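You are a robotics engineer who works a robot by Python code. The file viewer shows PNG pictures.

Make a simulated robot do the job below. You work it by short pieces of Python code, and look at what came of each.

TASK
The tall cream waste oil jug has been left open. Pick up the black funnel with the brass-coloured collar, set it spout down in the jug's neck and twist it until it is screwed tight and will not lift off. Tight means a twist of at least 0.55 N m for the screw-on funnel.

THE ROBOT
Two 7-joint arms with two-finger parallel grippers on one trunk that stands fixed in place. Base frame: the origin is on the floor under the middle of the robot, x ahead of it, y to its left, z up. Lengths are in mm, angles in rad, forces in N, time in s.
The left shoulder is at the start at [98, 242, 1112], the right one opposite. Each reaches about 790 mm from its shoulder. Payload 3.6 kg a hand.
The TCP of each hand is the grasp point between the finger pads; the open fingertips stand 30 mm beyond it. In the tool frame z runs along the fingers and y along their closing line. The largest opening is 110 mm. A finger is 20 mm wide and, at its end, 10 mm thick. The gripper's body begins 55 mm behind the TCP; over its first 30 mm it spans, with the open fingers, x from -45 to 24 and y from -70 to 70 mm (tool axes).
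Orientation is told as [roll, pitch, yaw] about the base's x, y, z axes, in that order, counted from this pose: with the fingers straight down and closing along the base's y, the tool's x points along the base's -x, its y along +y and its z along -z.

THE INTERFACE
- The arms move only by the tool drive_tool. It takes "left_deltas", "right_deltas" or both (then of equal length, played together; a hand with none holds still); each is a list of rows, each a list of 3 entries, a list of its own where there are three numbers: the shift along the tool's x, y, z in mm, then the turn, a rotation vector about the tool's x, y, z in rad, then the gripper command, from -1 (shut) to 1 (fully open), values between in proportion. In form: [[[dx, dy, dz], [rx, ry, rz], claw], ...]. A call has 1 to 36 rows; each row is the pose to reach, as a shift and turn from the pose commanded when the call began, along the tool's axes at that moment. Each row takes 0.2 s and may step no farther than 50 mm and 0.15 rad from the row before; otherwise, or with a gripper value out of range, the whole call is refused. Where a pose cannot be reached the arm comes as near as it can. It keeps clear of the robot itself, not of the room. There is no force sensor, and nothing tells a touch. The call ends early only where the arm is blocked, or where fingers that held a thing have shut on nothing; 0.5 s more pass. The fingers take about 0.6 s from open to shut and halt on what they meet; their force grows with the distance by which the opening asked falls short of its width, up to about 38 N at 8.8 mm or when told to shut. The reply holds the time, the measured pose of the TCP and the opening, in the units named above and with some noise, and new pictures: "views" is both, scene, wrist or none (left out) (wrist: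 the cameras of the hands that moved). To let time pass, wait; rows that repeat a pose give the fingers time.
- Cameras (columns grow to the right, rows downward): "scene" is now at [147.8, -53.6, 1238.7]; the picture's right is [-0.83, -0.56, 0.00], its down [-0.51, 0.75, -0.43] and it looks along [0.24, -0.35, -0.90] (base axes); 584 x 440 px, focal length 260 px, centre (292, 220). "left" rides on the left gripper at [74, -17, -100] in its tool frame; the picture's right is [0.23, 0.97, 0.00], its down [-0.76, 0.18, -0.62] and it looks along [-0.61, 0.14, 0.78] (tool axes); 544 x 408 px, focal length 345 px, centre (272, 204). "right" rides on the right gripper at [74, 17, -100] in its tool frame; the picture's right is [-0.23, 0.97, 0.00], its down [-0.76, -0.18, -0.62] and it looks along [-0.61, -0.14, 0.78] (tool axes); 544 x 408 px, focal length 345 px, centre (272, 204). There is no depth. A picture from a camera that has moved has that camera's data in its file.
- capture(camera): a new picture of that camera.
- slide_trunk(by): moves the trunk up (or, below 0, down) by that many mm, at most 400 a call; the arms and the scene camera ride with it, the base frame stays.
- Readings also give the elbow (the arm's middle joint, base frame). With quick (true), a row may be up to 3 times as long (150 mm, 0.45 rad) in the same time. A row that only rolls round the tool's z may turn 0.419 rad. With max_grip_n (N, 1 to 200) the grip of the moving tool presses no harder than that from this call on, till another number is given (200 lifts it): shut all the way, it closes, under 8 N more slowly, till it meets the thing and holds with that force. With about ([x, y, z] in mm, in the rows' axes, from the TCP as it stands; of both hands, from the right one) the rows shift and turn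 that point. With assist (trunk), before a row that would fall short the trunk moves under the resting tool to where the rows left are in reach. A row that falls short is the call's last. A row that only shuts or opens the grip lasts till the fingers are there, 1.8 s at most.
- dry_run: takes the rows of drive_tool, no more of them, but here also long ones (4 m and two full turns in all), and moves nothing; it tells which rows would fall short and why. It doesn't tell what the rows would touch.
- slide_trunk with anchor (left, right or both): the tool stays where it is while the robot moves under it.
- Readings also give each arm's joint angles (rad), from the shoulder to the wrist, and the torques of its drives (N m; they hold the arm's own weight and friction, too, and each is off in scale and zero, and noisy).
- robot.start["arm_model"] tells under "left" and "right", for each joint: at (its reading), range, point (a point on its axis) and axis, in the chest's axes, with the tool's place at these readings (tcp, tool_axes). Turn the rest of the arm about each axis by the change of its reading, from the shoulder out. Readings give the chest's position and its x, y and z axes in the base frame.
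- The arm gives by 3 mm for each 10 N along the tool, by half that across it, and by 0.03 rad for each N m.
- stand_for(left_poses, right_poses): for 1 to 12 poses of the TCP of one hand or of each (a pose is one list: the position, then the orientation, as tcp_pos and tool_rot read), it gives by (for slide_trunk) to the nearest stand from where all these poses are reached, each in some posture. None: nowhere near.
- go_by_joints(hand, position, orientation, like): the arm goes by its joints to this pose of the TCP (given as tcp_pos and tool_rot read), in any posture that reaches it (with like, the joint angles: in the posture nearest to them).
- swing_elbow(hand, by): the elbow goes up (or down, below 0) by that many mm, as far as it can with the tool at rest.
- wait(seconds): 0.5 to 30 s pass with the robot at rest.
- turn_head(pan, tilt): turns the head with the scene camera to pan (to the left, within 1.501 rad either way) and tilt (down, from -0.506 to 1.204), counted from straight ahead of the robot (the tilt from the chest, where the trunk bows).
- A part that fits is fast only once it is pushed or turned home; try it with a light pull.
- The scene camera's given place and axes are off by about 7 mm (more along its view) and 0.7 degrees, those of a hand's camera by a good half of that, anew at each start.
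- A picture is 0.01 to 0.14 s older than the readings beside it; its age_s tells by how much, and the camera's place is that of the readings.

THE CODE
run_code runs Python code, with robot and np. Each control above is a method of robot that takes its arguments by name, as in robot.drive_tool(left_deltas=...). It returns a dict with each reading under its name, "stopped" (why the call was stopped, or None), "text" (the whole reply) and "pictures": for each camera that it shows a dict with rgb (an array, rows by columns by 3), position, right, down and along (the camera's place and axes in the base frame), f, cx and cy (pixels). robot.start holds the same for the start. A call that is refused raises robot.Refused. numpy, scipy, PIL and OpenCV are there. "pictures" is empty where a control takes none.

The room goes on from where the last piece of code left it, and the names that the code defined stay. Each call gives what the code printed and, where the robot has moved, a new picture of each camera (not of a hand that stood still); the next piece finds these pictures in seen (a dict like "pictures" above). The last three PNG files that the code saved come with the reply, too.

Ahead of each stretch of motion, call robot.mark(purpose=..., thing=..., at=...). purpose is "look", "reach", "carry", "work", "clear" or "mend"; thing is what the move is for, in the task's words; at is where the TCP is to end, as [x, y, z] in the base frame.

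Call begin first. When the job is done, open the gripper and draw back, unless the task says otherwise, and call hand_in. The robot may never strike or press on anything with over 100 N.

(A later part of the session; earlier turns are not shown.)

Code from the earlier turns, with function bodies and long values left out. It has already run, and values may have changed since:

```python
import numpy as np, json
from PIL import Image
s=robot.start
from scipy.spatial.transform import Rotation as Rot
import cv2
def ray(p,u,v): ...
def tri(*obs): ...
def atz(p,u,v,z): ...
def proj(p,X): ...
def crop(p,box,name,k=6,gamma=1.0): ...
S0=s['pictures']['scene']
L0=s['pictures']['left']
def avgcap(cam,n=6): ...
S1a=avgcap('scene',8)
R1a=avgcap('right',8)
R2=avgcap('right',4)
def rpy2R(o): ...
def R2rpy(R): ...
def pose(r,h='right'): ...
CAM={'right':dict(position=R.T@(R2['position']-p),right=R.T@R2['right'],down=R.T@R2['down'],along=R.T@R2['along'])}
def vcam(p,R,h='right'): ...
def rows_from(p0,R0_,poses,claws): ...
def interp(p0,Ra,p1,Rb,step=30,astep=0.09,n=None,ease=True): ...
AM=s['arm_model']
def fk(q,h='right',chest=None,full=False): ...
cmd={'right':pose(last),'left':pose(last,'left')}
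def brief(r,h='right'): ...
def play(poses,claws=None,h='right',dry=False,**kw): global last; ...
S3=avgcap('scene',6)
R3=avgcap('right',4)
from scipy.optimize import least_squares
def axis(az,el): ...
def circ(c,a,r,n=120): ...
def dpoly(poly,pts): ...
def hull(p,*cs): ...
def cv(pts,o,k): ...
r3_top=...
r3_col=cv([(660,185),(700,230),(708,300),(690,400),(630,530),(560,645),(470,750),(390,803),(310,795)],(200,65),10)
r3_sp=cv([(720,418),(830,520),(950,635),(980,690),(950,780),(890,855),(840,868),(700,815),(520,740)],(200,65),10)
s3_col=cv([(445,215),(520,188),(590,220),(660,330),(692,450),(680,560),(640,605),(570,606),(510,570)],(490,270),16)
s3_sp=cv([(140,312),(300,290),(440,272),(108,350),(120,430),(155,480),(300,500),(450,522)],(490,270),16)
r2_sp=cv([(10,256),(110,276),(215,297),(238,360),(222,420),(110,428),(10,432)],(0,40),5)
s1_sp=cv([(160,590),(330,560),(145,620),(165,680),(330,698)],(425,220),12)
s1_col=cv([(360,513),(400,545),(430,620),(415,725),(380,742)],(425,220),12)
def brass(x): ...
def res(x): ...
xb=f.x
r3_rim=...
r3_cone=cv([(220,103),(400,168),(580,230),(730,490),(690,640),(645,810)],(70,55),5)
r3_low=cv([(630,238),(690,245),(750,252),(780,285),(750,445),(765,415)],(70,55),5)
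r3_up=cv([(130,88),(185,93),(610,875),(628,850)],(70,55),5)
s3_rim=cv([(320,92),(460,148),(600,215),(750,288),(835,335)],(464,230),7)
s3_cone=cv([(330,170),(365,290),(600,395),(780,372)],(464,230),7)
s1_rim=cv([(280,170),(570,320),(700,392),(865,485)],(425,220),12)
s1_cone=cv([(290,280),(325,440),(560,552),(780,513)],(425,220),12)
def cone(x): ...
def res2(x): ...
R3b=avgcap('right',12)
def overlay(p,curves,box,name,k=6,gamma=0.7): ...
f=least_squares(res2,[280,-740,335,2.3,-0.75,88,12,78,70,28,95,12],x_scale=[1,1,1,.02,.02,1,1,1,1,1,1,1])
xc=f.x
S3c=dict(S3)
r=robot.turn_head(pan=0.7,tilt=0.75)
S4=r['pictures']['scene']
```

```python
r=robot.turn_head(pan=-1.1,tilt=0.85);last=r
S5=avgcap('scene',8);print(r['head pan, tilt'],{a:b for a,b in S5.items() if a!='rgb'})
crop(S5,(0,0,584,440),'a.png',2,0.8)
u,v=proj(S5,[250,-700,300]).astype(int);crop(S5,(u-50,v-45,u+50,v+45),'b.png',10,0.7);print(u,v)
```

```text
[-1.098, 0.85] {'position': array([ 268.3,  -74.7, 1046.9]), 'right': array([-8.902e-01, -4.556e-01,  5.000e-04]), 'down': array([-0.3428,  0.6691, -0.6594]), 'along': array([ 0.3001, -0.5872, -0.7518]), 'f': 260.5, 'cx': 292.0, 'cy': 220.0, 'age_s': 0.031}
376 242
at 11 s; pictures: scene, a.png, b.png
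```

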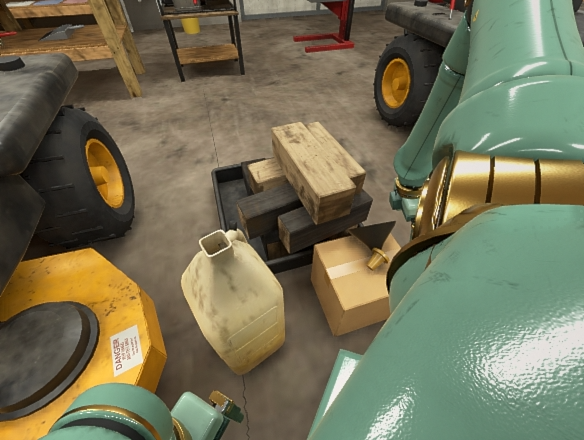

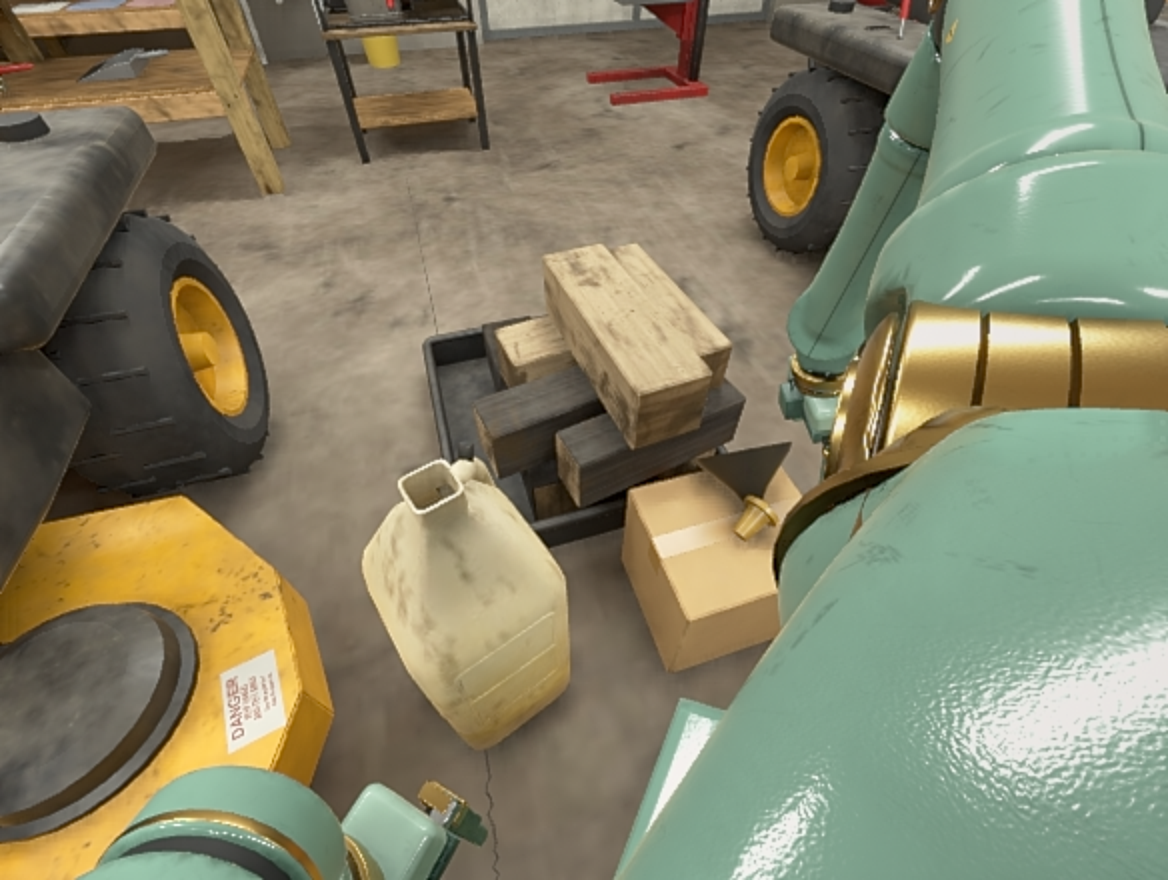

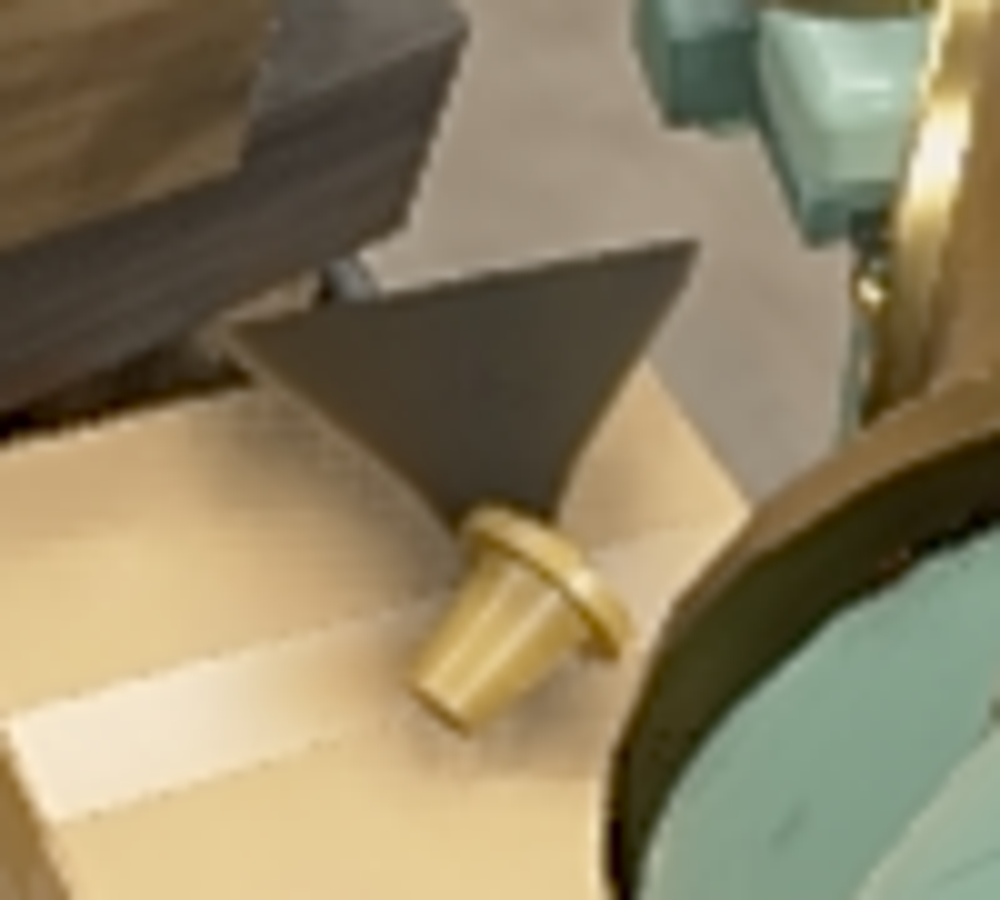

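```python
TC=vcam(np.zeros(3),np.eye(3))
def atplane(p,u,v,n,d):
    o,dd=ray(p,u,v);n=np.array(n,float);return (o+dd*(d-o@n)/(dd@n)).round(1)
def fingerbox(w,s,z0=-55,z1=30):
    return np.array([[10,s*w/2,z0],[10,s*w/2,z1],[-10,s*w/2,z1],[-10,s*w/2,z0]])
T=dict(TC);T['rgb']=R3b['rgb']
overlay(T,[fingerbox(110,1),fingerbox(110,-1)],(380,90,544,290),'a.png',5)
overlay(T,[fingerbox(110,1),fingerbox(110,-1)],(0,150,180,350),'b.png',5)
for u,v in [(408,113),(432,109),(441,115),(461,142),(485,143),(516,175),(543,197),(516,262),(531,255)]: print((u,v),atplane(TC,u,v,[1,0,0],10))
crop(S5,(185,215,265,285),'c.png',12)
```

```text
(408, 113) [10.  55.6 20.3]
(432, 109) [10.  63.9 19.5]
(441, 115) [10.  64.9 13.8]
(461, 142) [10.  63.7 -5.4]
(485, 143) [10.  69.3 -8.4]
(516, 175) [ 10.   69.1 -25.6]
(543, 197) [ 10.   70.1 -35.3]
(516, 262) [ 10.   55.  -52.7]
(531, 255) [ 10.   58.5 -51.5]
at 11 s; pictures: a.png, b.png, c.png
```

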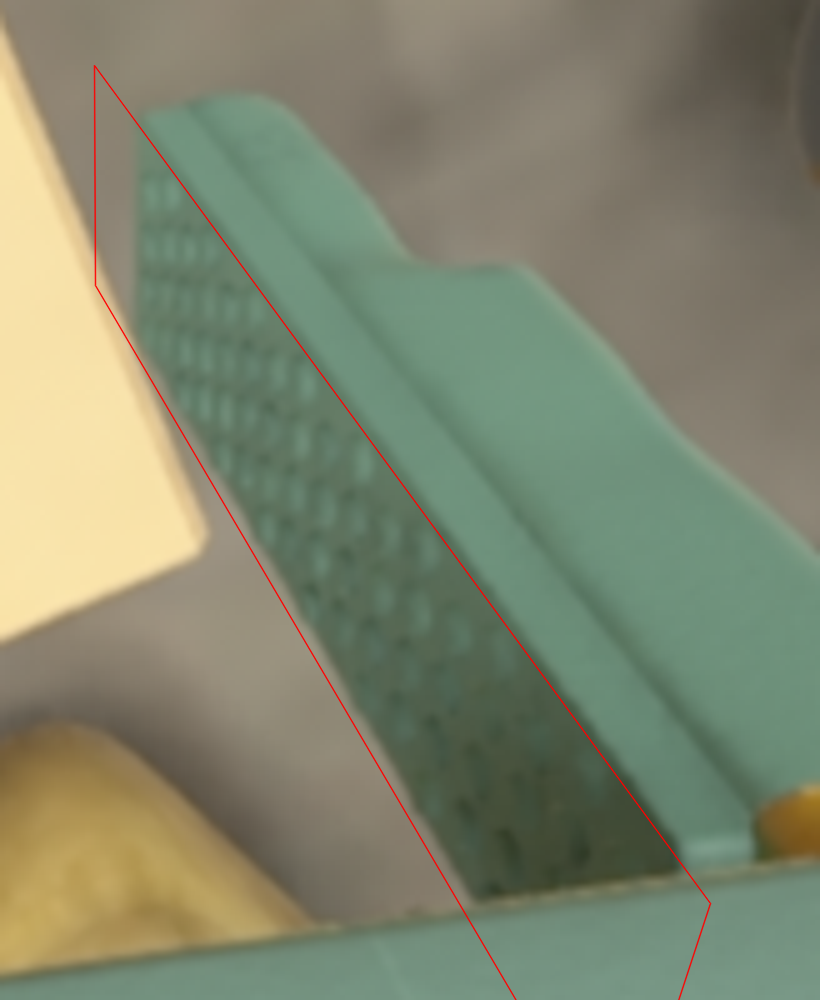

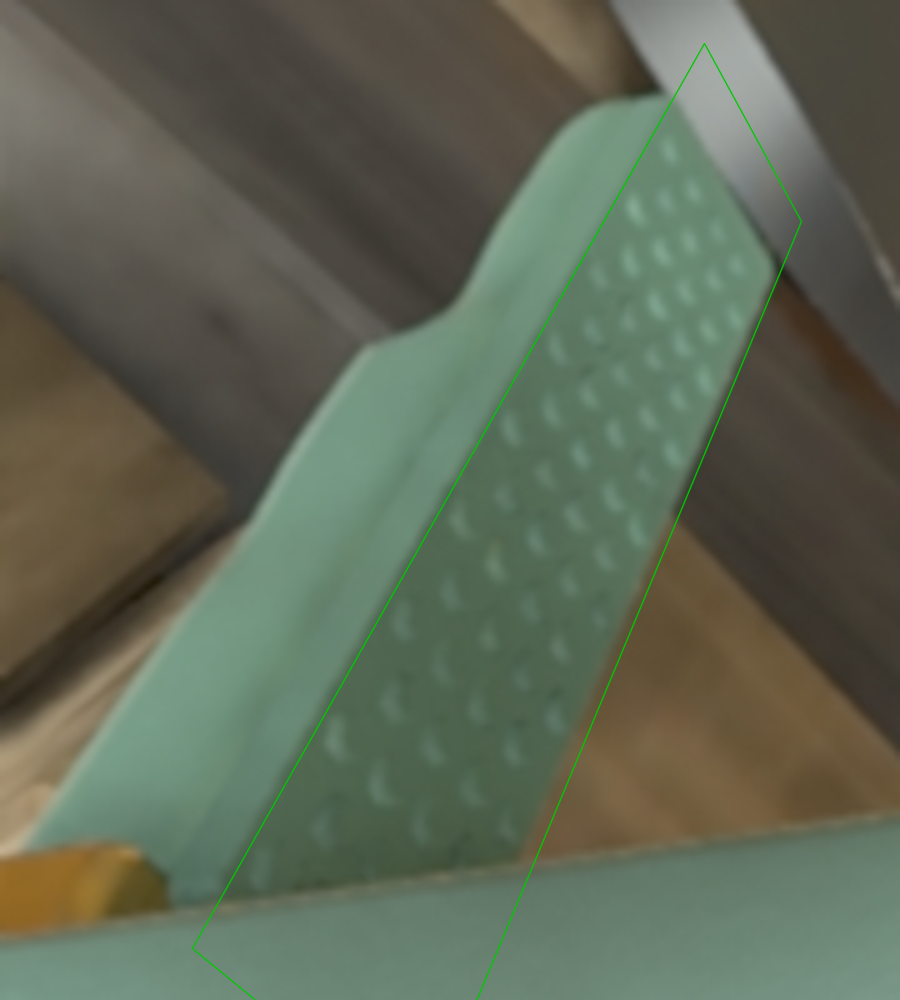

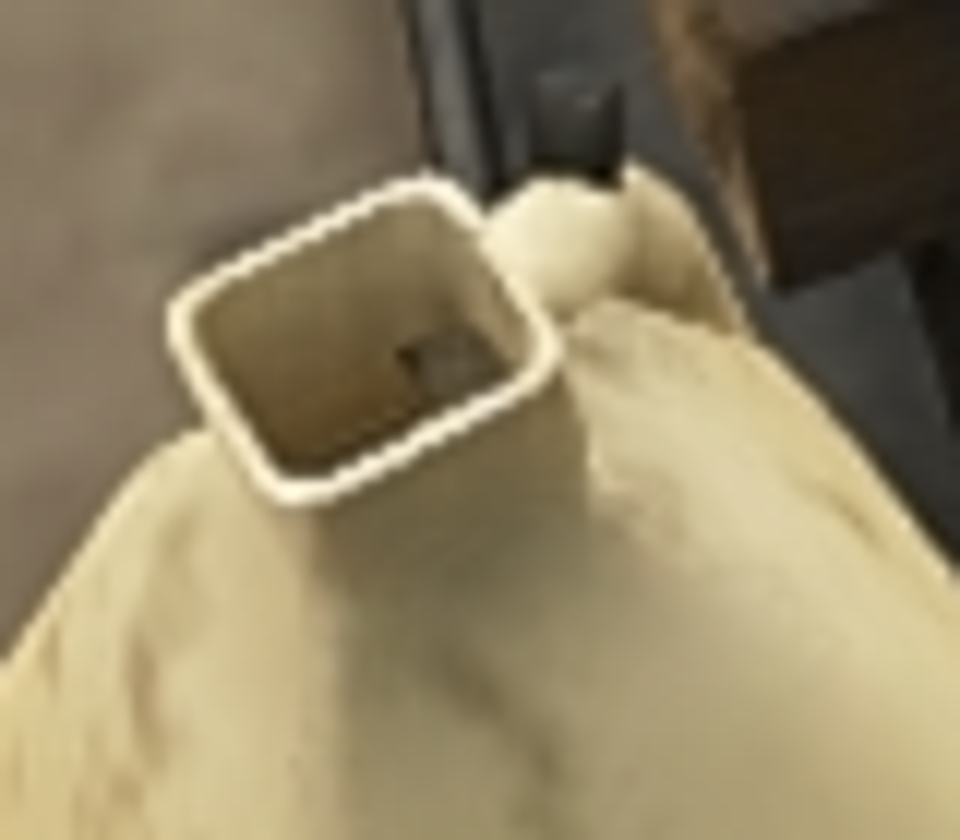

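```python
def pert(p,x):
    Rm=Rot.from_rotvec(x[3:6]).as_matrix();q=dict(p);q['position']=p['position']+x[:3]
    for k in ('right','down','along'): q[k]=Rm@p[k]
    return q
def dline(p,A,B,pts):
    a,b=proj(p,A),proj(p,B);d=(b-a)/np.linalg.norm(b-a);return (pts-a)@np.array([-d[1],d[0]])
rn=cv([(140,117),(330,378),(500,615),(680,868)],(380,90),5); rf=cv([(134,335),(300,612),(472,900)],(380,90),5)
ln=cv([(672,94),(500,390),(350,660),(210,903)],(0,150),5); lf=cv([(776,265),(670,515),(520,860)],(0,150),5)
def resf(x):
    p=pert(TC,x);zt=x[6];hw=x[7];w=54.95
    return np.concatenate([dline(p,[hw,w,-50],[hw,w,20],rn),dline(p,[-hw,w,-50],[-hw,w,20],rf),dline(p,[hw,-w,-50],[hw,-w,20],ln),dline(p,[-hw,-w,-50],[-hw,-w,20],lf),
       proj(p,[hw,w,zt])-rn[0],proj(p,[-hw,w,zt])-rf[0],proj(p,[hw,-w,zt])-ln[0],proj(p,[-hw,-w,zt])-lf[0],x[:3]/8,x[3:6]/0.015,[(hw-10)/1]])
f=least_squares(resf,[0,0,0,0,0,0,25,10]);xf=f.x;print(xf.round(4).tolist(),np.abs(f.fun).mean(),np.sqrt(np.diag(np.linalg.inv(f.jac.T@f.jac))).round(3)*0.5)
pl,Rl=pose(s,'left')
CAM['left']=dict(position=Rl.T@(L0['position']-pl),right=Rl.T@L0['right'],down=Rl.T@L0['down'],along=Rl.T@L0['along'])
TL=vcam(np.zeros(3),np.eye(3),'left');TL['rgb']=L0['rgb']
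overlay(TL,[fingerbox(110,1),fingerbox(110,-1)],(0,70,544,320),'a.png',2)
print(atplane(TL,138.5,101.5,[1,0,0],10),atplane(TL,403,158.5,[1,0,0],10))
```

```text
[-0.4397, -0.1558, -0.0, 0.0062, -0.002, -0.0055, 20.2471, 9.5423] 0.3147559820756114 [2.030e-01 3.035e-01 4.000e+00 1.500e-03 2.000e-03 2.000e-03 4.011e+00
 6.250e-02]
[ 10.  -55.9  30.8] [10.  57.4 30.7]
at 11 s; pictures: a.png
```

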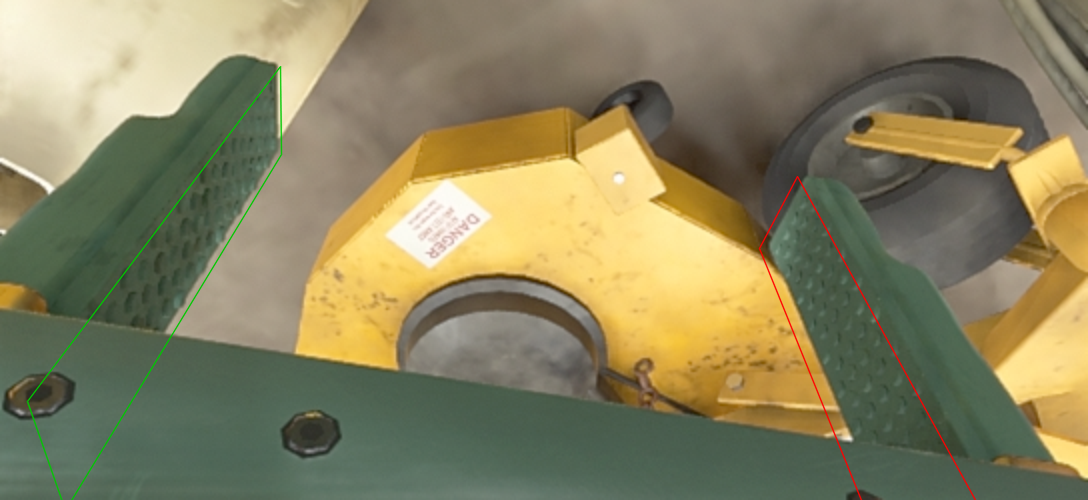

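```python
def multicrop(items,name,half=14,k=10,cols=4,gamma=0.8):
    tiles=[]
    for lab,p,u,v in items:
        im=(255*(p['rgb']/255.)**gamma).astype(np.uint8)
        u0,v0=int(round(u))-half,int(round(v))-half
        c=np.array(Image.fromarray(im).crop((u0,v0,u0+2*half,v0+2*half)).resize((2*half*k,2*half*k),Image.BICUBIC))
        cv2.drawMarker(c,(int((u-u0)*k),int((v-v0)*k)),(255,0,0),cv2.MARKER_CROSS,12,1)
        cv2.putText(c,f'{lab} {u:.1f},{v:.1f}',(3,14),cv2.FONT_HERSHEY_SIMPLEX,0.45,(0,255,255),1);c[-1]=0;c[:,-1]=0
        tiles.append(c)
    while len(tiles)%cols: tiles.append(np.zeros_like(tiles[0]))
    Image.fromarray(np.vstack([np.hstack(tiles[i:i+cols]) for i in range(0,len(tiles),cols)])).save(name)
PIC=dict(S0=S0,S1=S1a,S3=S3,S5=S5,R0=R1a,R2=R2,R3=R3b)
OBS={'boxfar':[('S0',307,184),('S1',418,227.5),('S3',458,230.5),('S5',314,244.5),('R0',148,121),('R3',236,279.5)],
 'boxnear':[('S1',391.9,280.7),('S3',424,301),('S5',344,310),('R2',192,100.5),('R3',420,199)],
 'boxfloor':[('S1',373.1,292.1),('S3',403.5,315),('S5',335,336),('R2',229,85)],
 'woodA':[('S3',478.5,211),('S5',320,196),('R0',89,188)],
 'woodB':[('S3',425,219),('S5',289,254),('R0',185,139)]}
multicrop([(n+' '+c,PIC[c],u,v) for n,o in OBS.items() for c,u,v in o],'a.png',half=12,k=9,cols=6)
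```

```text
at 11 s; pictures: a.png
```

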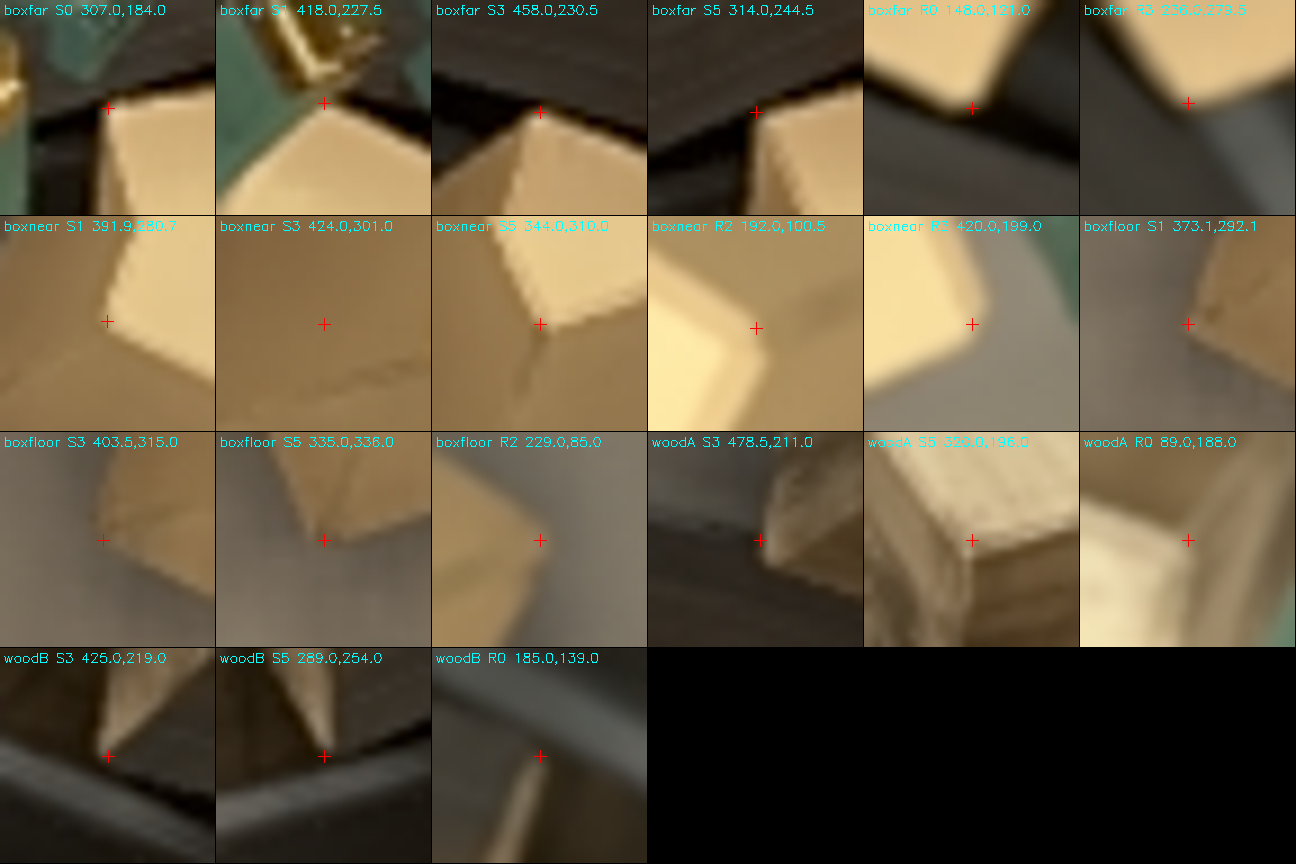

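```python
from scipy.ndimage import map_coordinates
def rsq(x,n=12,grow=0):
    c=x[:3];yaw,h,rc=x[3:6];h=h+grow;rc=max(rc+grow,0.5);P=[]
    for k in range(4):
        Rk=Rot.from_euler('z',yaw+k*np.pi/2).as_matrix()
        for t in np.linspace(-(h-rc),h-rc,n,endpoint=False): P.append(Rk@[h,t,0])
        for t in np.linspace(0,np.pi/2,4,endpoint=False): P.append(Rk@[h-rc+rc*np.cos(t),h-rc+rc*np.sin(t),0])
    return c+np.array(P)
def ridge(p,poly,w=2.5):
    g=p['rgb'][...,2].astype(float)+p['rgb'][...,1];out=[]
    T=np.roll(poly,-1,0)-np.roll(poly,1,0);T/=np.linalg.norm(T,axis=1)[:,None];N=np.c_[-T[:,1],T[:,0]]
    ts=np.linspace(-w,w,41)
    for q,n in zip(poly,N):
        Q=q+ts[:,None]*n;v=map_coordinates(g,[Q[:,1]-.5,Q[:,0]-.5],order=3);i=v.argmax()
        if 2<i<38: out.append(Q[i])
    return np.array(out)
def quad(c,n=8): 
    c=np.array(c,float);return np.vstack([c[i]+np.linspace(0.08,0.92,n)[:,None]*(c[(i+1)%4]-c[i]) for i in range(4)])
NECK={'R0':ridge(R1a,quad(cv([(590,345),(905,400),(775,620),(480,565)],(260,200),8))),
 'S3':ridge(S3,quad(cv([(245,160),(565,200),(560,455),(235,400)],(350,135),12))),
 'S5':ridge(S5,quad(cv([(165,315),(435,175),(560,350),(285,505)],(185,215),12))),
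 'S1':ridge(S1a,quad(cv([(310,117),(438,130),(428,236),(300,222)],(290,150),7)),2),
 'S0':ridge(S0,quad(cv([(115,160),(215,118),(255,198),(160,242)],(190,150),6)),2)}
OBS={'boxfar':[('S0',306.5,183.6),('S1',418.3,227.7),('S3',458,230.6),('S5',314.2,245),('R0',147.7,121.2),('R3',236,280)],
 'boxnear':[('S1',391.7,280.9),('S5',344.3,310.8),('R2',192,101.3),('R3',421,199.5)],
 'boxfloor':[('S1',373.1,292.3),('S3',402.8,314.8),('S5',334.7,336.7),('R2',230,85.7)],
 'woodA':[('S5',319.5,197.3),('R0',88,188.5)],
 'woodB':[('S3',424.3,218.5),('S5',289.4,253.4),('R0',185,139.5)]}
def fixS(p,e):
    A=np.c_[p['right'],p['down'],p['along']];return pert(p,np.r_[A@e[:3],A@e[3:6]])
def fixH(p,e,h='right'):
    A=np.c_[p['right'],p['down'],p['along']]@np.c_[CAM[h]['right'],CAM[h]['down'],CAM[h]['along']].T
    return pert(p,np.r_[A@e[:3],A@e[3:6]])
def resfing(e):
    p=pert(TC,e);zt=30;hw=9.55;w=54.95
    return np.concatenate([dline(p,[hw,w,-50],[hw,w,20],rn),dline(p,[-hw,w,-50],[-hw,w,20],rf),dline(p,[hw,-w,-50],[hw,-w,20],ln),dline(p,[-hw,-w,-50],[-hw,-w,20],lf),
       proj(p,[hw,w,zt])-rn[0],proj(p,[-hw,w,zt])-rf[0],proj(p,[hw,-w,zt])-ln[0],proj(p,[-hw,-w,zt])-lf[0]])
names=list(OBS)
def resall(x,parts=False):
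    eS,eR,b,nk=x[:6],x[6:12],x[12:22],x[22:28];pts=x[28:].reshape(-1,3)
    C={k:(fixS(p,eS) if k[0]=='S' else fixH(p,eR)) for k,p in PIC.items()}
    T,Bm,A,E=brass(b);N=rsq(nk,n=1)
    out=[np.r_[eS[:3]/[10,10,16],eS[3:]/0.02,eR[:3]/[6,6,12],eR[3:]/0.012],resfing(eR)*0.7,
      np.concatenate([proj(C[c],pts[i])-[u,v] for i,n in enumerate(names) for c,u,v in OBS[n]]),np.array([(pts[2,2]-1)/3]),
      0.6*np.concatenate([dpoly(proj(C['R3'],T),r3_top),dpoly(hull(C['R3'],T,Bm),r3_col),dpoly(hull(C['R3'],A,E),r3_sp),dpoly(hull(C['R2'],A,E),r2_sp),
      dpoly(hull(C['S3'],T,Bm),s3_col),dpoly(hull(C['S3'],A,E),s3_sp),dpoly(hull(C['S1'],T,Bm),s1_col),dpoly(hull(C['S1'],A,E),s1_sp)]),
      0.6*np.concatenate([dpoly(proj(C[c],N),o) for c,o in NECK.items()])]
    return out if parts else np.concatenate(out)
x0=np.r_[np.zeros(6),[-.4,-.2,9.7,.006,-.002,-.005],xb[:10],[558,-295,602,-0.4,26,6],np.concatenate([tri(*[(PIC[c],u,v) for c,u,v in OBS[n]])[0] for n in names])]
f=least_squares(resall,x0,x_scale='jac',loss='soft_l1',f_scale=0.7,max_nfev=40);X=f.x
np.set_printoptions(suppress=True,linewidth=160)
print('eS',X[:6].round(4),'\neR',X[6:12].round(4),'\nbrass',X[12:22].round(3),'\nneck',X[22:28].round(3));print(dict(zip(names,X[28:].reshape(-1,3).round(1).tolist())))
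print([np.abs(o).mean().round(2) for o in resall(X,True)])
sd=np.sqrt(np.diag(np.linalg.inv(f.jac.T@f.jac)))*0.5;print(sd[:28].round(3))
eS,eR,xb,xn=X[:6],X[6:12],X[12:22],X[22:28]
print('lowest brass',[c[:,2].min().round(1) for c in brass(xb)])
```

```text
eS [ 4.9651  1.7688  9.3963  0.0032 -0.003  -0.0067] 
eR [-0.6938 -0.6455  9.0694  0.0037  0.0024 -0.008 ] 
brass [ 225.974 -663.353  291.553    1.223   -0.361   33.123    9.622   21.016   13.677   52.644] 
neck [ 558.421 -296.683  596.519   -0.462   26.667   10.547]
{'boxfar': [451.8, -623.2, 256.8], 'boxnear': [269.7, -442.7, 254.3], 'boxfloor': [270.4, -443.3, 1.3], 'woodA': [474.6, -683.1, 439.6], 'woodB': [547.2, -601.5, 168.4]}
[np.float64(0.34), np.float64(0.29), np.float64(0.51), np.float64(0.12), np.float64(0.19), np.float64(0.12)]
[2.486 1.164 1.012 0.002 0.002 0.001 0.186 0.276 0.398 0.002 0.002 0.002 0.523 0.428 1.315 0.008 0.011 0.397 0.481 0.564 0.499 0.792 2.068 0.642 1.699 0.017
 0.23  0.995]
lowest brass [np.float64(262.3), np.float64(258.9), np.float64(270.2), np.float64(258.5)]
at 11 s; pictures: none, as the robot has not moved
```

```python
C={k:(fixS(p,eS) if k[0]=='S' else fixH(p,eR)) for k,p in PIC.items()}
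def res2(x):
    A,B,Cc,D=cone(x);R3=C['R3'];S3=C['S3'];S1a=C['S1']
    return np.concatenate([dpoly(proj(R3,A),r3_rim),dpoly(hull(R3,A,B),r3_up),dpoly(hull(R3,B,Cc),r3_cone),dpoly(hull(R3,Cc,D),r3_low),
      dpoly(proj(R3,B),cv([(195,95),(637,830)],(70,55),5)),dpoly(proj(R3,Cc),cv([(600,236),(738,465)],(70,55),5)),
      dpoly(hull(S3,A,B),s3_rim),dpoly(hull(S3,B,Cc),s3_cone),dpoly(hull(S1a,A,B),s1_rim),dpoly(hull(S1a,B,Cc),s1_cone)])
f=least_squares(res2,xc,x_scale='jac');xc=f.x;print(xc.round(2).tolist(),np.abs(f.fun).mean())
print('lowest cone',[c[c[:,2].argmin()].round(1) for c in cone(xc)])
def cone_dist(P,xc=None):
    xc=globals()['xc'] if xc is None else xc
    a=axis(*xc[3:5]);d=P-xc[:3];h=d@a;rr=np.linalg.norm(d-np.outer(h,a),axis=1)
    prof=np.array([[0,-1],[0,xc[5]],[xc[6],xc[7]],[xc[8],xc[9]],[xc[10],xc[11]],[xc[10],-1]],np.float32)
    return np.array([-cv2.pointPolygonTest(prof,(float(u),float(v)),True) for u,v in zip(h,rr)])
print('cone to collar',cone_dist(np.vstack(brass(xb)[:2])).min())
def grip_pts(w):
    P=[]
    for sg in (1,-1):
        for z in np.arange(30,-56,-4.):
            th=10 if z>4 else 15 if z>-30 else 22
            for x in (-10,0,10):
                for y in (0,th/2,th): P.append([x,sg*(w/2+y),z])
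    Bd=[[x,y,z] for x in (-45,-10,24) for y in np.linspace(-72,72,13) for z in (-55,-70,-85,-100)]
    Cm=[[74+x,17+y,-100+z] for x in (-22,0,25) for y in (-25,0,25) for z in (-22,0,22)]
    return np.array(P),np.array(Bd,float),np.array(Cm,float)
def grasp(beta,phi,ox,oz,b=None):
    b=xb if b is None else b
    a=axis(*b[3:5]);n=np.array([0,0,-1.]);n=n-(n@a)*a;n/=np.linalg.norm(n)
    n=Rot.from_rotvec(-a*np.radians(phi)).apply(n)
    z=np.cos(np.radians(beta))*a+np.sin(np.radians(beta))*n
    x=-(a-(a@z)*z);x/=np.linalg.norm(x);y=np.cross(z,x);R=np.c_[x,y,z]
    return b[:3]-R@[ox,0,oz],R
for beta in (55,62,70,80):
  for phi in (0,10,20,25,30):
    for ox in (2,):
        p,R=grasp(beta,phi,ox,18);G=[g@R.T+p for g in grip_pts(78)]
        print(beta,phi,ox,p.round(),R2rpy(R).round(2),'cone',[cone_dist(g).min().round(1) for g in G],'box',(G[0][:,2].min()-258.5).round(1))
```

```text
[291.73, -746.87, 326.83, 2.27, -0.62, 84.61, 13.3, 78.4, 71.02, 27.1, 97.65, 12.31] 0.2754831897230152
lowest cone [array([ 322. , -786. ,  258.2]), array([ 312.9, -774.9,  255.5]), array([ 264.3, -715.4,  263.3]), array([ 245.1, -692. ,  259.7])]
cone to collar -5.602316288687362
55 0 2 [ 225. -666.  309.] [ 0.   -0.25  1.22] cone [np.float64(-20.0), np.float64(-16.7), np.float64(17.8)] box 19.4
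55 10 2 [ 222. -665.  309.] [-0.17 -0.24  1.33] cone [np.float64(-11.0), np.float64(-13.0), np.float64(25.6)] box 11.7
55 20 2 [ 220. -664.  309.] [-0.33 -0.22  1.43] cone [np.float64(-2.5), np.float64(-7.7), np.float64(31.9)] box 4.6
55 25 2 [ 219. -664.  308.] [-0.42 -0.2   1.47] cone [np.float64(0.6), np.float64(-4.8), np.float64(34.9)] box 1.3
55 30 2 [ 217. -664.  307.] [-0.5  -0.18  1.52] cone [np.float64(3.9), np.float64(2.4), np.float64(37.6)] box -1.7
62 0 2 [ 226. -664.  310.] [ 0.   -0.13  1.22] cone [np.float64(-15.2), np.float64(-12.0), np.float64(20.1)] box 20.1
62 10 2 [ 223. -663.  309.] [-0.16 -0.12  1.31] cone [np.float64(-6.2), np.float64(-9.7), np.float64(28.9)] box 12.4
62 20 2 [ 220. -662.  309.] [-0.33 -0.1   1.39] cone [np.float64(-0.6), np.float64(-4.5), np.float64(37.0)] box 5.3
62 25 2 [ 219. -662.  308.] [-0.41 -0.09  1.42] cone [np.float64(1.7), np.float64(2.8), np.float64(41.0)] box 2.0
62 30 2 [ 218. -662.  308.] [-0.49 -0.07  1.46] cone [np.float64(3.4), np.float64(10.2), np.float64(44.3)] box -1.0
70 0 2 [ 227. -661.  310.] [-0.    0.01  1.22] cone [np.float64(-9.7), np.float64(-13.2), np.float64(23.0)] box 20.9
70 10 2 [ 224. -660.  309.] [-0.16  0.02  1.28] cone [np.float64(-3.9), np.float64(-8.4), np.float64(33.8)] box 13.1
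70 20 2 [ 221. -660.  309.] [-0.33  0.03  1.34] cone [np.float64(-0.7), np.float64(4.1), np.float64(43.8)] box 5.6
70 25 2 [ 220. -659.  308.] [-0.41  0.04  1.37] cone [np.float64(0.5), np.float64(11.4), np.float64(48.5)] box 2.2
70 30 2 [ 218. -659.  307.] [-0.49  0.06  1.4 ] cone [np.float64(1.9), np.float64(18.8), np.float64(52.7)] box -1.1
80 0 2 [ 228. -658.  309.] [-0.    0.19  1.22] cone [np.float64(-6.0), np.float64(-8.6), np.float64(28.6)] box 19.0
80 10 2 [ 225. -657.  309.] [-0.17  0.19  1.25] cone [np.float64(-4.3), np.float64(-0.1), np.float64(41.5)] box 11.2
80 20 2 [ 222. -657.  308.] [-0.33  0.2   1.28] cone [np.float64(-2.6), np.float64(14.5), np.float64(53.3)] box 3.9
80 25 2 [ 220. -656.  307.] [-0.42  0.2   1.3 ] cone [np.float64(-1.4), np.float64(21.8), np.float64(58.8)] box 0.5
80 30 2 [ 219. -656.  307.] [-0.5   0.21  1.31] cone [np.float64(0.2), np.float64(29.1), np.float64(64.0)] box -2.7
at 11 s; pictures: none, as the robot has not moved
```

```python
for beta in (62,70,78):
  for phi in (20,25,30):
    for ox,oz in ((3,22),(5,22),(7,22)):
        p,R=grasp(beta,phi,ox,oz);G=[g@R.T+p for g in grip_pts(74)]
        print(beta,phi,ox,oz,p.round(),R2rpy(R).round(2),'cone',[float(cone_dist(g).min().round(1)) for g in G],'box',(G[0][:,2].min()-258.5).round(1))
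def ik(p,R,q0,h='right',chest=None,w=2.0):
    rg=np.array(AM[h]['range']);q0=np.clip(np.array(q0,float),rg[:,0]+1e-3,rg[:,1]-1e-3)
    def rs(q):
        P,Rr=fk(q,h,chest);return np.r_[P-p,200*Rot.from_matrix(R.T@Rr).as_rotvec(),w*(q-q0)]
    f=least_squares(rs,q0,bounds=(rg[:,0],rg[:,1]));return f.x,np.linalg.norm(f.fun[:6])
for beta in (62,66,70):
    p,R=grasp(beta,25,5,22);pre=p-110*R[:,2]
    ps=interp(*cmd['right'],pre,R)+interp(pre,R,p,R,step=20)
    play(ps,dry=True);q=last['right_joint angles']
    for a in ps: q,e=ik(*a,q)
    print(beta,q.round(2),e)
```

```text
62 20 3 22 [ 219. -661.  313.] [-0.33 -0.1   1.39] cone [1.4, -1.5, 39.5] box 9.8
62 20 5 22 [ 220. -659.  313.] [-0.33 -0.1   1.39] cone [3.3, -0.1, 39.6] box 10.0
62 20 7 22 [ 220. -657.  313.] [-0.33 -0.1   1.39] cone [5.2, 1.2, 39.7] box 10.2
62 25 3 22 [ 218. -661.  312.] [-0.41 -0.09  1.42] cone [3.1, 6.1, 43.5] box 6.6
62 25 5 22 [ 218. -659.  312.] [-0.41 -0.09  1.42] cone [5.1, 7.4, 43.3] box 6.7
62 25 7 22 [ 218. -657.  312.] [-0.41 -0.09  1.42] cone [7.0, 8.7, 43.3] box 6.9
62 30 3 22 [ 216. -661.  311.] [-0.49 -0.07  1.46] cone [4.8, 13.5, 46.8] box 3.5
62 30 5 22 [ 216. -659.  311.] [-0.49 -0.07  1.46] cone [6.8, 14.8, 46.7] box 3.7
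62 30 7 22 [ 216. -657.  311.] [-0.49 -0.07  1.46] cone [8.7, 16.2, 46.7] box 3.8
70 20 3 22 [ 220. -658.  312.] [-0.33  0.03  1.34] cone [0.7, 7.3, 46.4] box 10.0
70 20 5 22 [ 220. -656.  312.] [-0.33  0.03  1.34] cone [2.7, 8.6, 46.3] box 10.0
70 20 7 22 [ 221. -654.  312.] [-0.33  0.03  1.34] cone [4.6, 9.9, 46.2] box 9.9
70 25 3 22 [ 218. -658.  312.] [-0.41  0.04  1.37] cone [2.1, 14.9, 51.0] box 6.6
70 25 5 22 [ 219. -656.  312.] [-0.41  0.04  1.37] cone [4.1, 16.1, 50.9] box 6.5
70 25 7 22 [ 219. -654.  311.] [-0.41  0.04  1.37] cone [6.0, 17.4, 50.9] box 6.4
70 30 3 22 [ 217. -658.  311.] [-0.49  0.06  1.4 ] cone [3.8, 22.3, 55.4] box 3.3
70 30 5 22 [ 217. -656.  311.] [-0.49  0.06  1.4 ] cone [5.8, 23.5, 55.4] box 3.2
70 30 7 22 [ 217. -654.  311.] [-0.49  0.06  1.4 ] cone [7.7, 24.7, 55.3] box 3.1
78 20 3 22 [ 221. -655.  312.] [-0.33  0.16  1.3 ] cone [-0.3, 15.9, 53.9] box 8.4
78 20 5 22 [ 221. -653.  311.] [-0.33  0.16  1.3 ] cone [1.7, 17.1, 53.8] box 8.1
78 20 7 22 [ 222. -652.  311.] [-0.33  0.16  1.3 ] cone [3.6, 18.3, 53.8] box 7.8
78 25 3 22 [ 219. -655.  311.] [-0.41  0.17  1.31] cone [1.2, 23.3, 59.4] box 5.0
78 25 5 22 [ 220. -653.  311.] [-0.41  0.17  1.31] cone [3.1, 24.5, 59.3] box 4.7
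78 25 7 22 [ 220. -651.  310.] [-0.41  0.17  1.31] cone [5.0, 25.6, 59.3] box 4.4
78 30 3 22 [ 217. -655.  310.] [-0.5   0.18  1.33] cone [3.0, 30.7, 64.6] box 1.8
78 30 5 22 [ 218. -653.  310.] [-0.5   0.18  1.33] cone [4.9, 31.8, 64.5] box 1.5
78 30 7 22 [ 218. -651.  309.] [-0.5   0.18  1.33] cone [6.7, 32.9, 64.4] box 1.1
every row is in reach
62 [ 0.56  0.96 -2.23  0.44  1.1   1.01 -0.84] 0.037917314794156415
every row is in reach
66 [ 0.75  0.98 -2.54  0.64  1.44  0.98 -1.03] 0.016113824755088216
every row is in reach
70 [ 0.8   1.02 -2.49  0.77 -1.13 -0.89  2.43] 0.012403199043188243
at 11 s; pictures: scene
```

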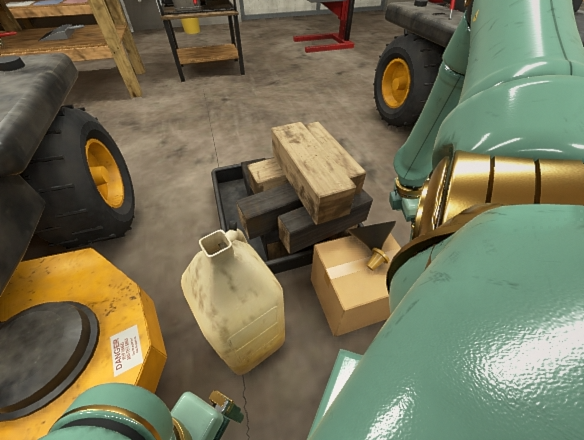

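```python
def cl(w): return w/55-1
pg,Rg=grasp(64,25,5,22);pre=pg-80*Rg[:,2]
ps=interp(*cmd['right'],pre,Rg)
print('min clearance',min(cone_dist(g@R.T+p).min() for p,R in ps+interp(pre,Rg,pg,Rg,step=10) for g in grip_pts(75)))
robot.mark(purpose="reach",thing="black funnel with the brass-coloured collar",at=[float(v) for v in pg.round()])
r=play(ps,list(np.linspace(1,cl(75),len(ps)+1)[1:]))
R4=avgcap('right',6);R4c=fixH(R4,eR)
print(pre,R2rpy(Rg))
overlay(R4c,list(brass(xb))+list(cone(xc)),(0,0,544,408),'a.png',2)
```

```text
min clearance 4.765707593938193
stopped: stopped in row 8 (left hand): the arm was blocked (arm near the robot's body); the commanded pose is now the measured one | t 15.8 | right pos [194.1, -642.8, 450.3] rot [-0.175, 0.045, 0.965] w 85.9 
 q [1.386, 1.778, -2.33, 1.588, 0.312, -0.007, 0.14] 
 tau [-1.85, 9.94, 1.38, -1.66, -0.04, -0.18, -0.08] elbow [140.8, -554.3, 920.1] chest [170.9, 0.7, 916.0]
[ 186.09970901 -656.95493177  385.35171558] [-0.40707361 -0.0540422   1.41004303]
at 16 s; pictures: scene, right, a.png
```

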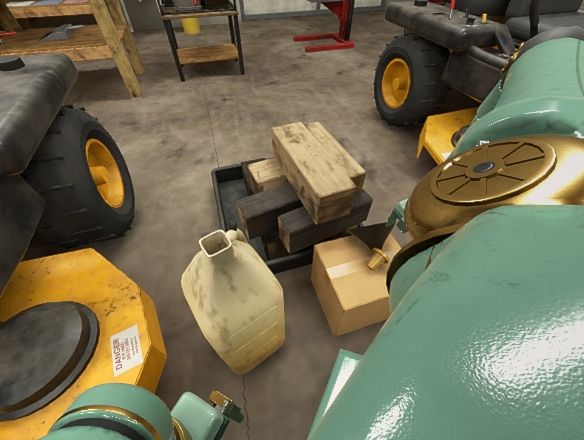

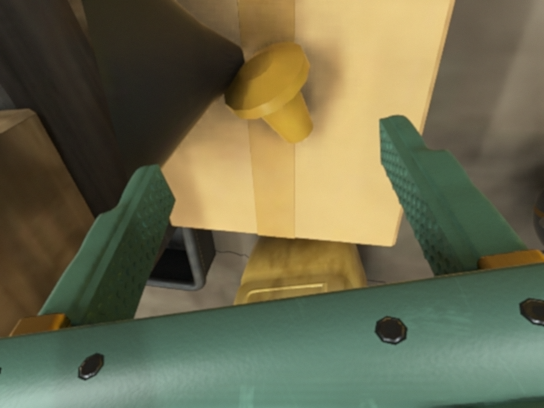

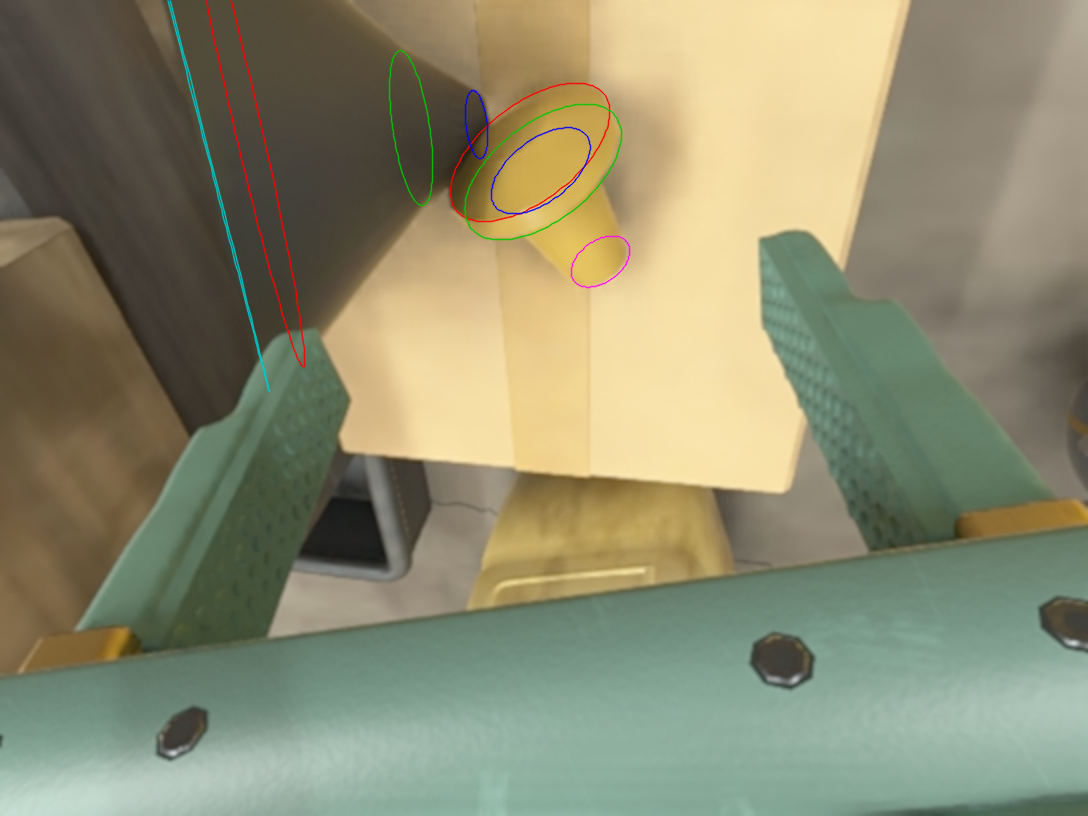

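```python
print(last['text'])
P,Rr,pts,axs=fk(last['left_joint angles'],'left',full=True);print(pts.round())
ps=interp(*cmd['right'],pre,Rg);play(ps,dry=True)
```

```text
clock: 15.8
left_tcp_pos: [352.8, -16.5, 614.2]
left_tool_rot: [-0.003, 0.127, 0.0]
left_width: 110.0
left_joint angles: [1.922, 0.093, -1.838, 2.161, 1.887, -1.621, 2.574]
left_joint torques: [11.9, -0.39, 6.59, 1.92, 0.15, 0.17, -0.06]
left_elbow: [495.7, 240.4, 853.9]
right_tcp_pos: [194.1, -642.8, 450.3]
right_tool_rot: [-0.175, 0.045, 0.965]
right_width: 85.9
right_joint angles: [1.386, 1.778, -2.33, 1.588, 0.312, -0.007, 0.14]
right_joint torques: [-1.85, 9.94, 1.38, -1.66, -0.04, -0.18, -0.08]
right_elbow: [140.8, -554.3, 920.1]
right joints allow a turn about the tool's z of: [5.411, -6.283]
trunk travel left (down, up): [-30.0, 733.0]
chest position: [170.9, 0.7, 916.0]
chest axes: [[0.8797, 0.0002, -0.4755], [0.0, 1.0, 0.0006], [0.4755, -0.0005, 0.8797]]
head pan, tilt: [-1.098, 0.85]
stopped in row 8 (left hand): the arm was blocked (arm near the robot's body); the commanded pose is now the measured one
[[188. 175. 907.]
 [188. 243. 907.]
 [280. 251. 894.]
 [497. 244. 855.]
 [475. 152. 833.]
 [376. -14. 804.]
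 [369. -15. 749.]]
every row is in reach
at 16 s; pictures: scene
```

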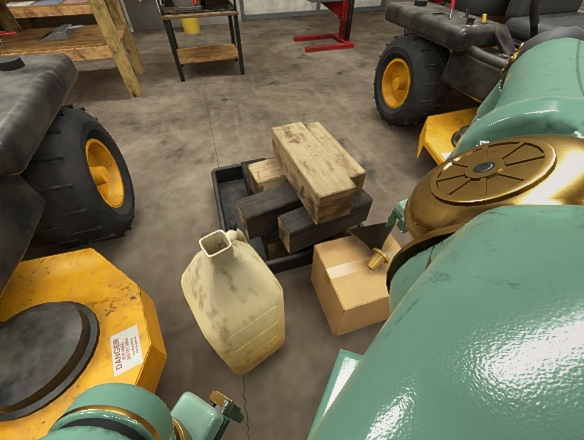

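```python
cmd['left']=pose(last,'left')
ps=interp(*cmd['right'],pre,Rg,n=9)
robot.mark(purpose="reach",thing="black funnel with the brass-coloured collar",at=[float(v) for v in pg.round()])
r=play(ps,list(np.linspace(cl(86),cl(75),len(ps)+1)[1:]))
R5=avgcap('right',6);R5c=fixH(R5,eR)
overlay(R5c,list(brass(xb))+list(cone(xc))[2:],(0,0,544,408),'a.png',2)
```

```text
stopped: None | t 20.5 | right pos [184.7, -658.5, 385.5] rot [-0.405, -0.058, 1.408] w 76.1 
 q [0.456, 1.37, -1.82, 1.07, 1.059, 0.846, -1.168] 
 tau [-1.6, 16.32, -1.16, -2.47, 0.09, 0.16, -0.13] elbow [180.5, -539.3, 816.9] chest [171.0, 1.0, 916.1]
at 21 s; pictures: scene, right, a.png
```

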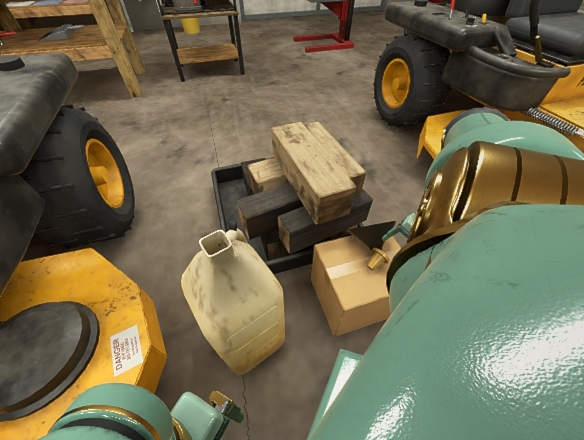

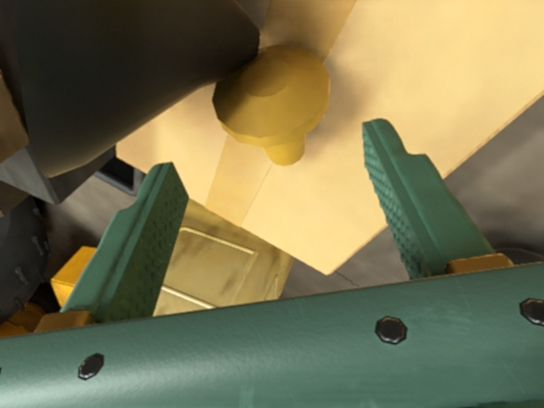

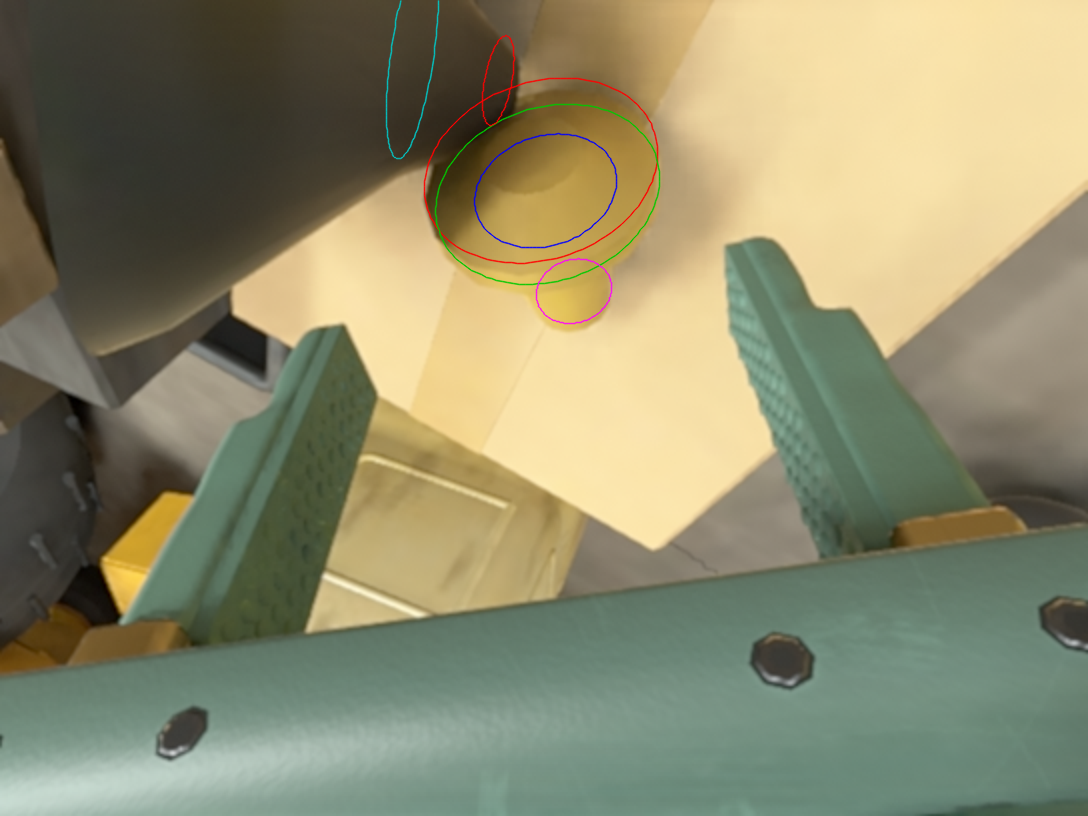

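```python
crop(R5,(190,10,350,180),'a.png',6,0.6)
crop(R4,(205,25,335,155),'b.png',7,0.8)
```

```text
at 21 s; pictures: a.png, b.png
```

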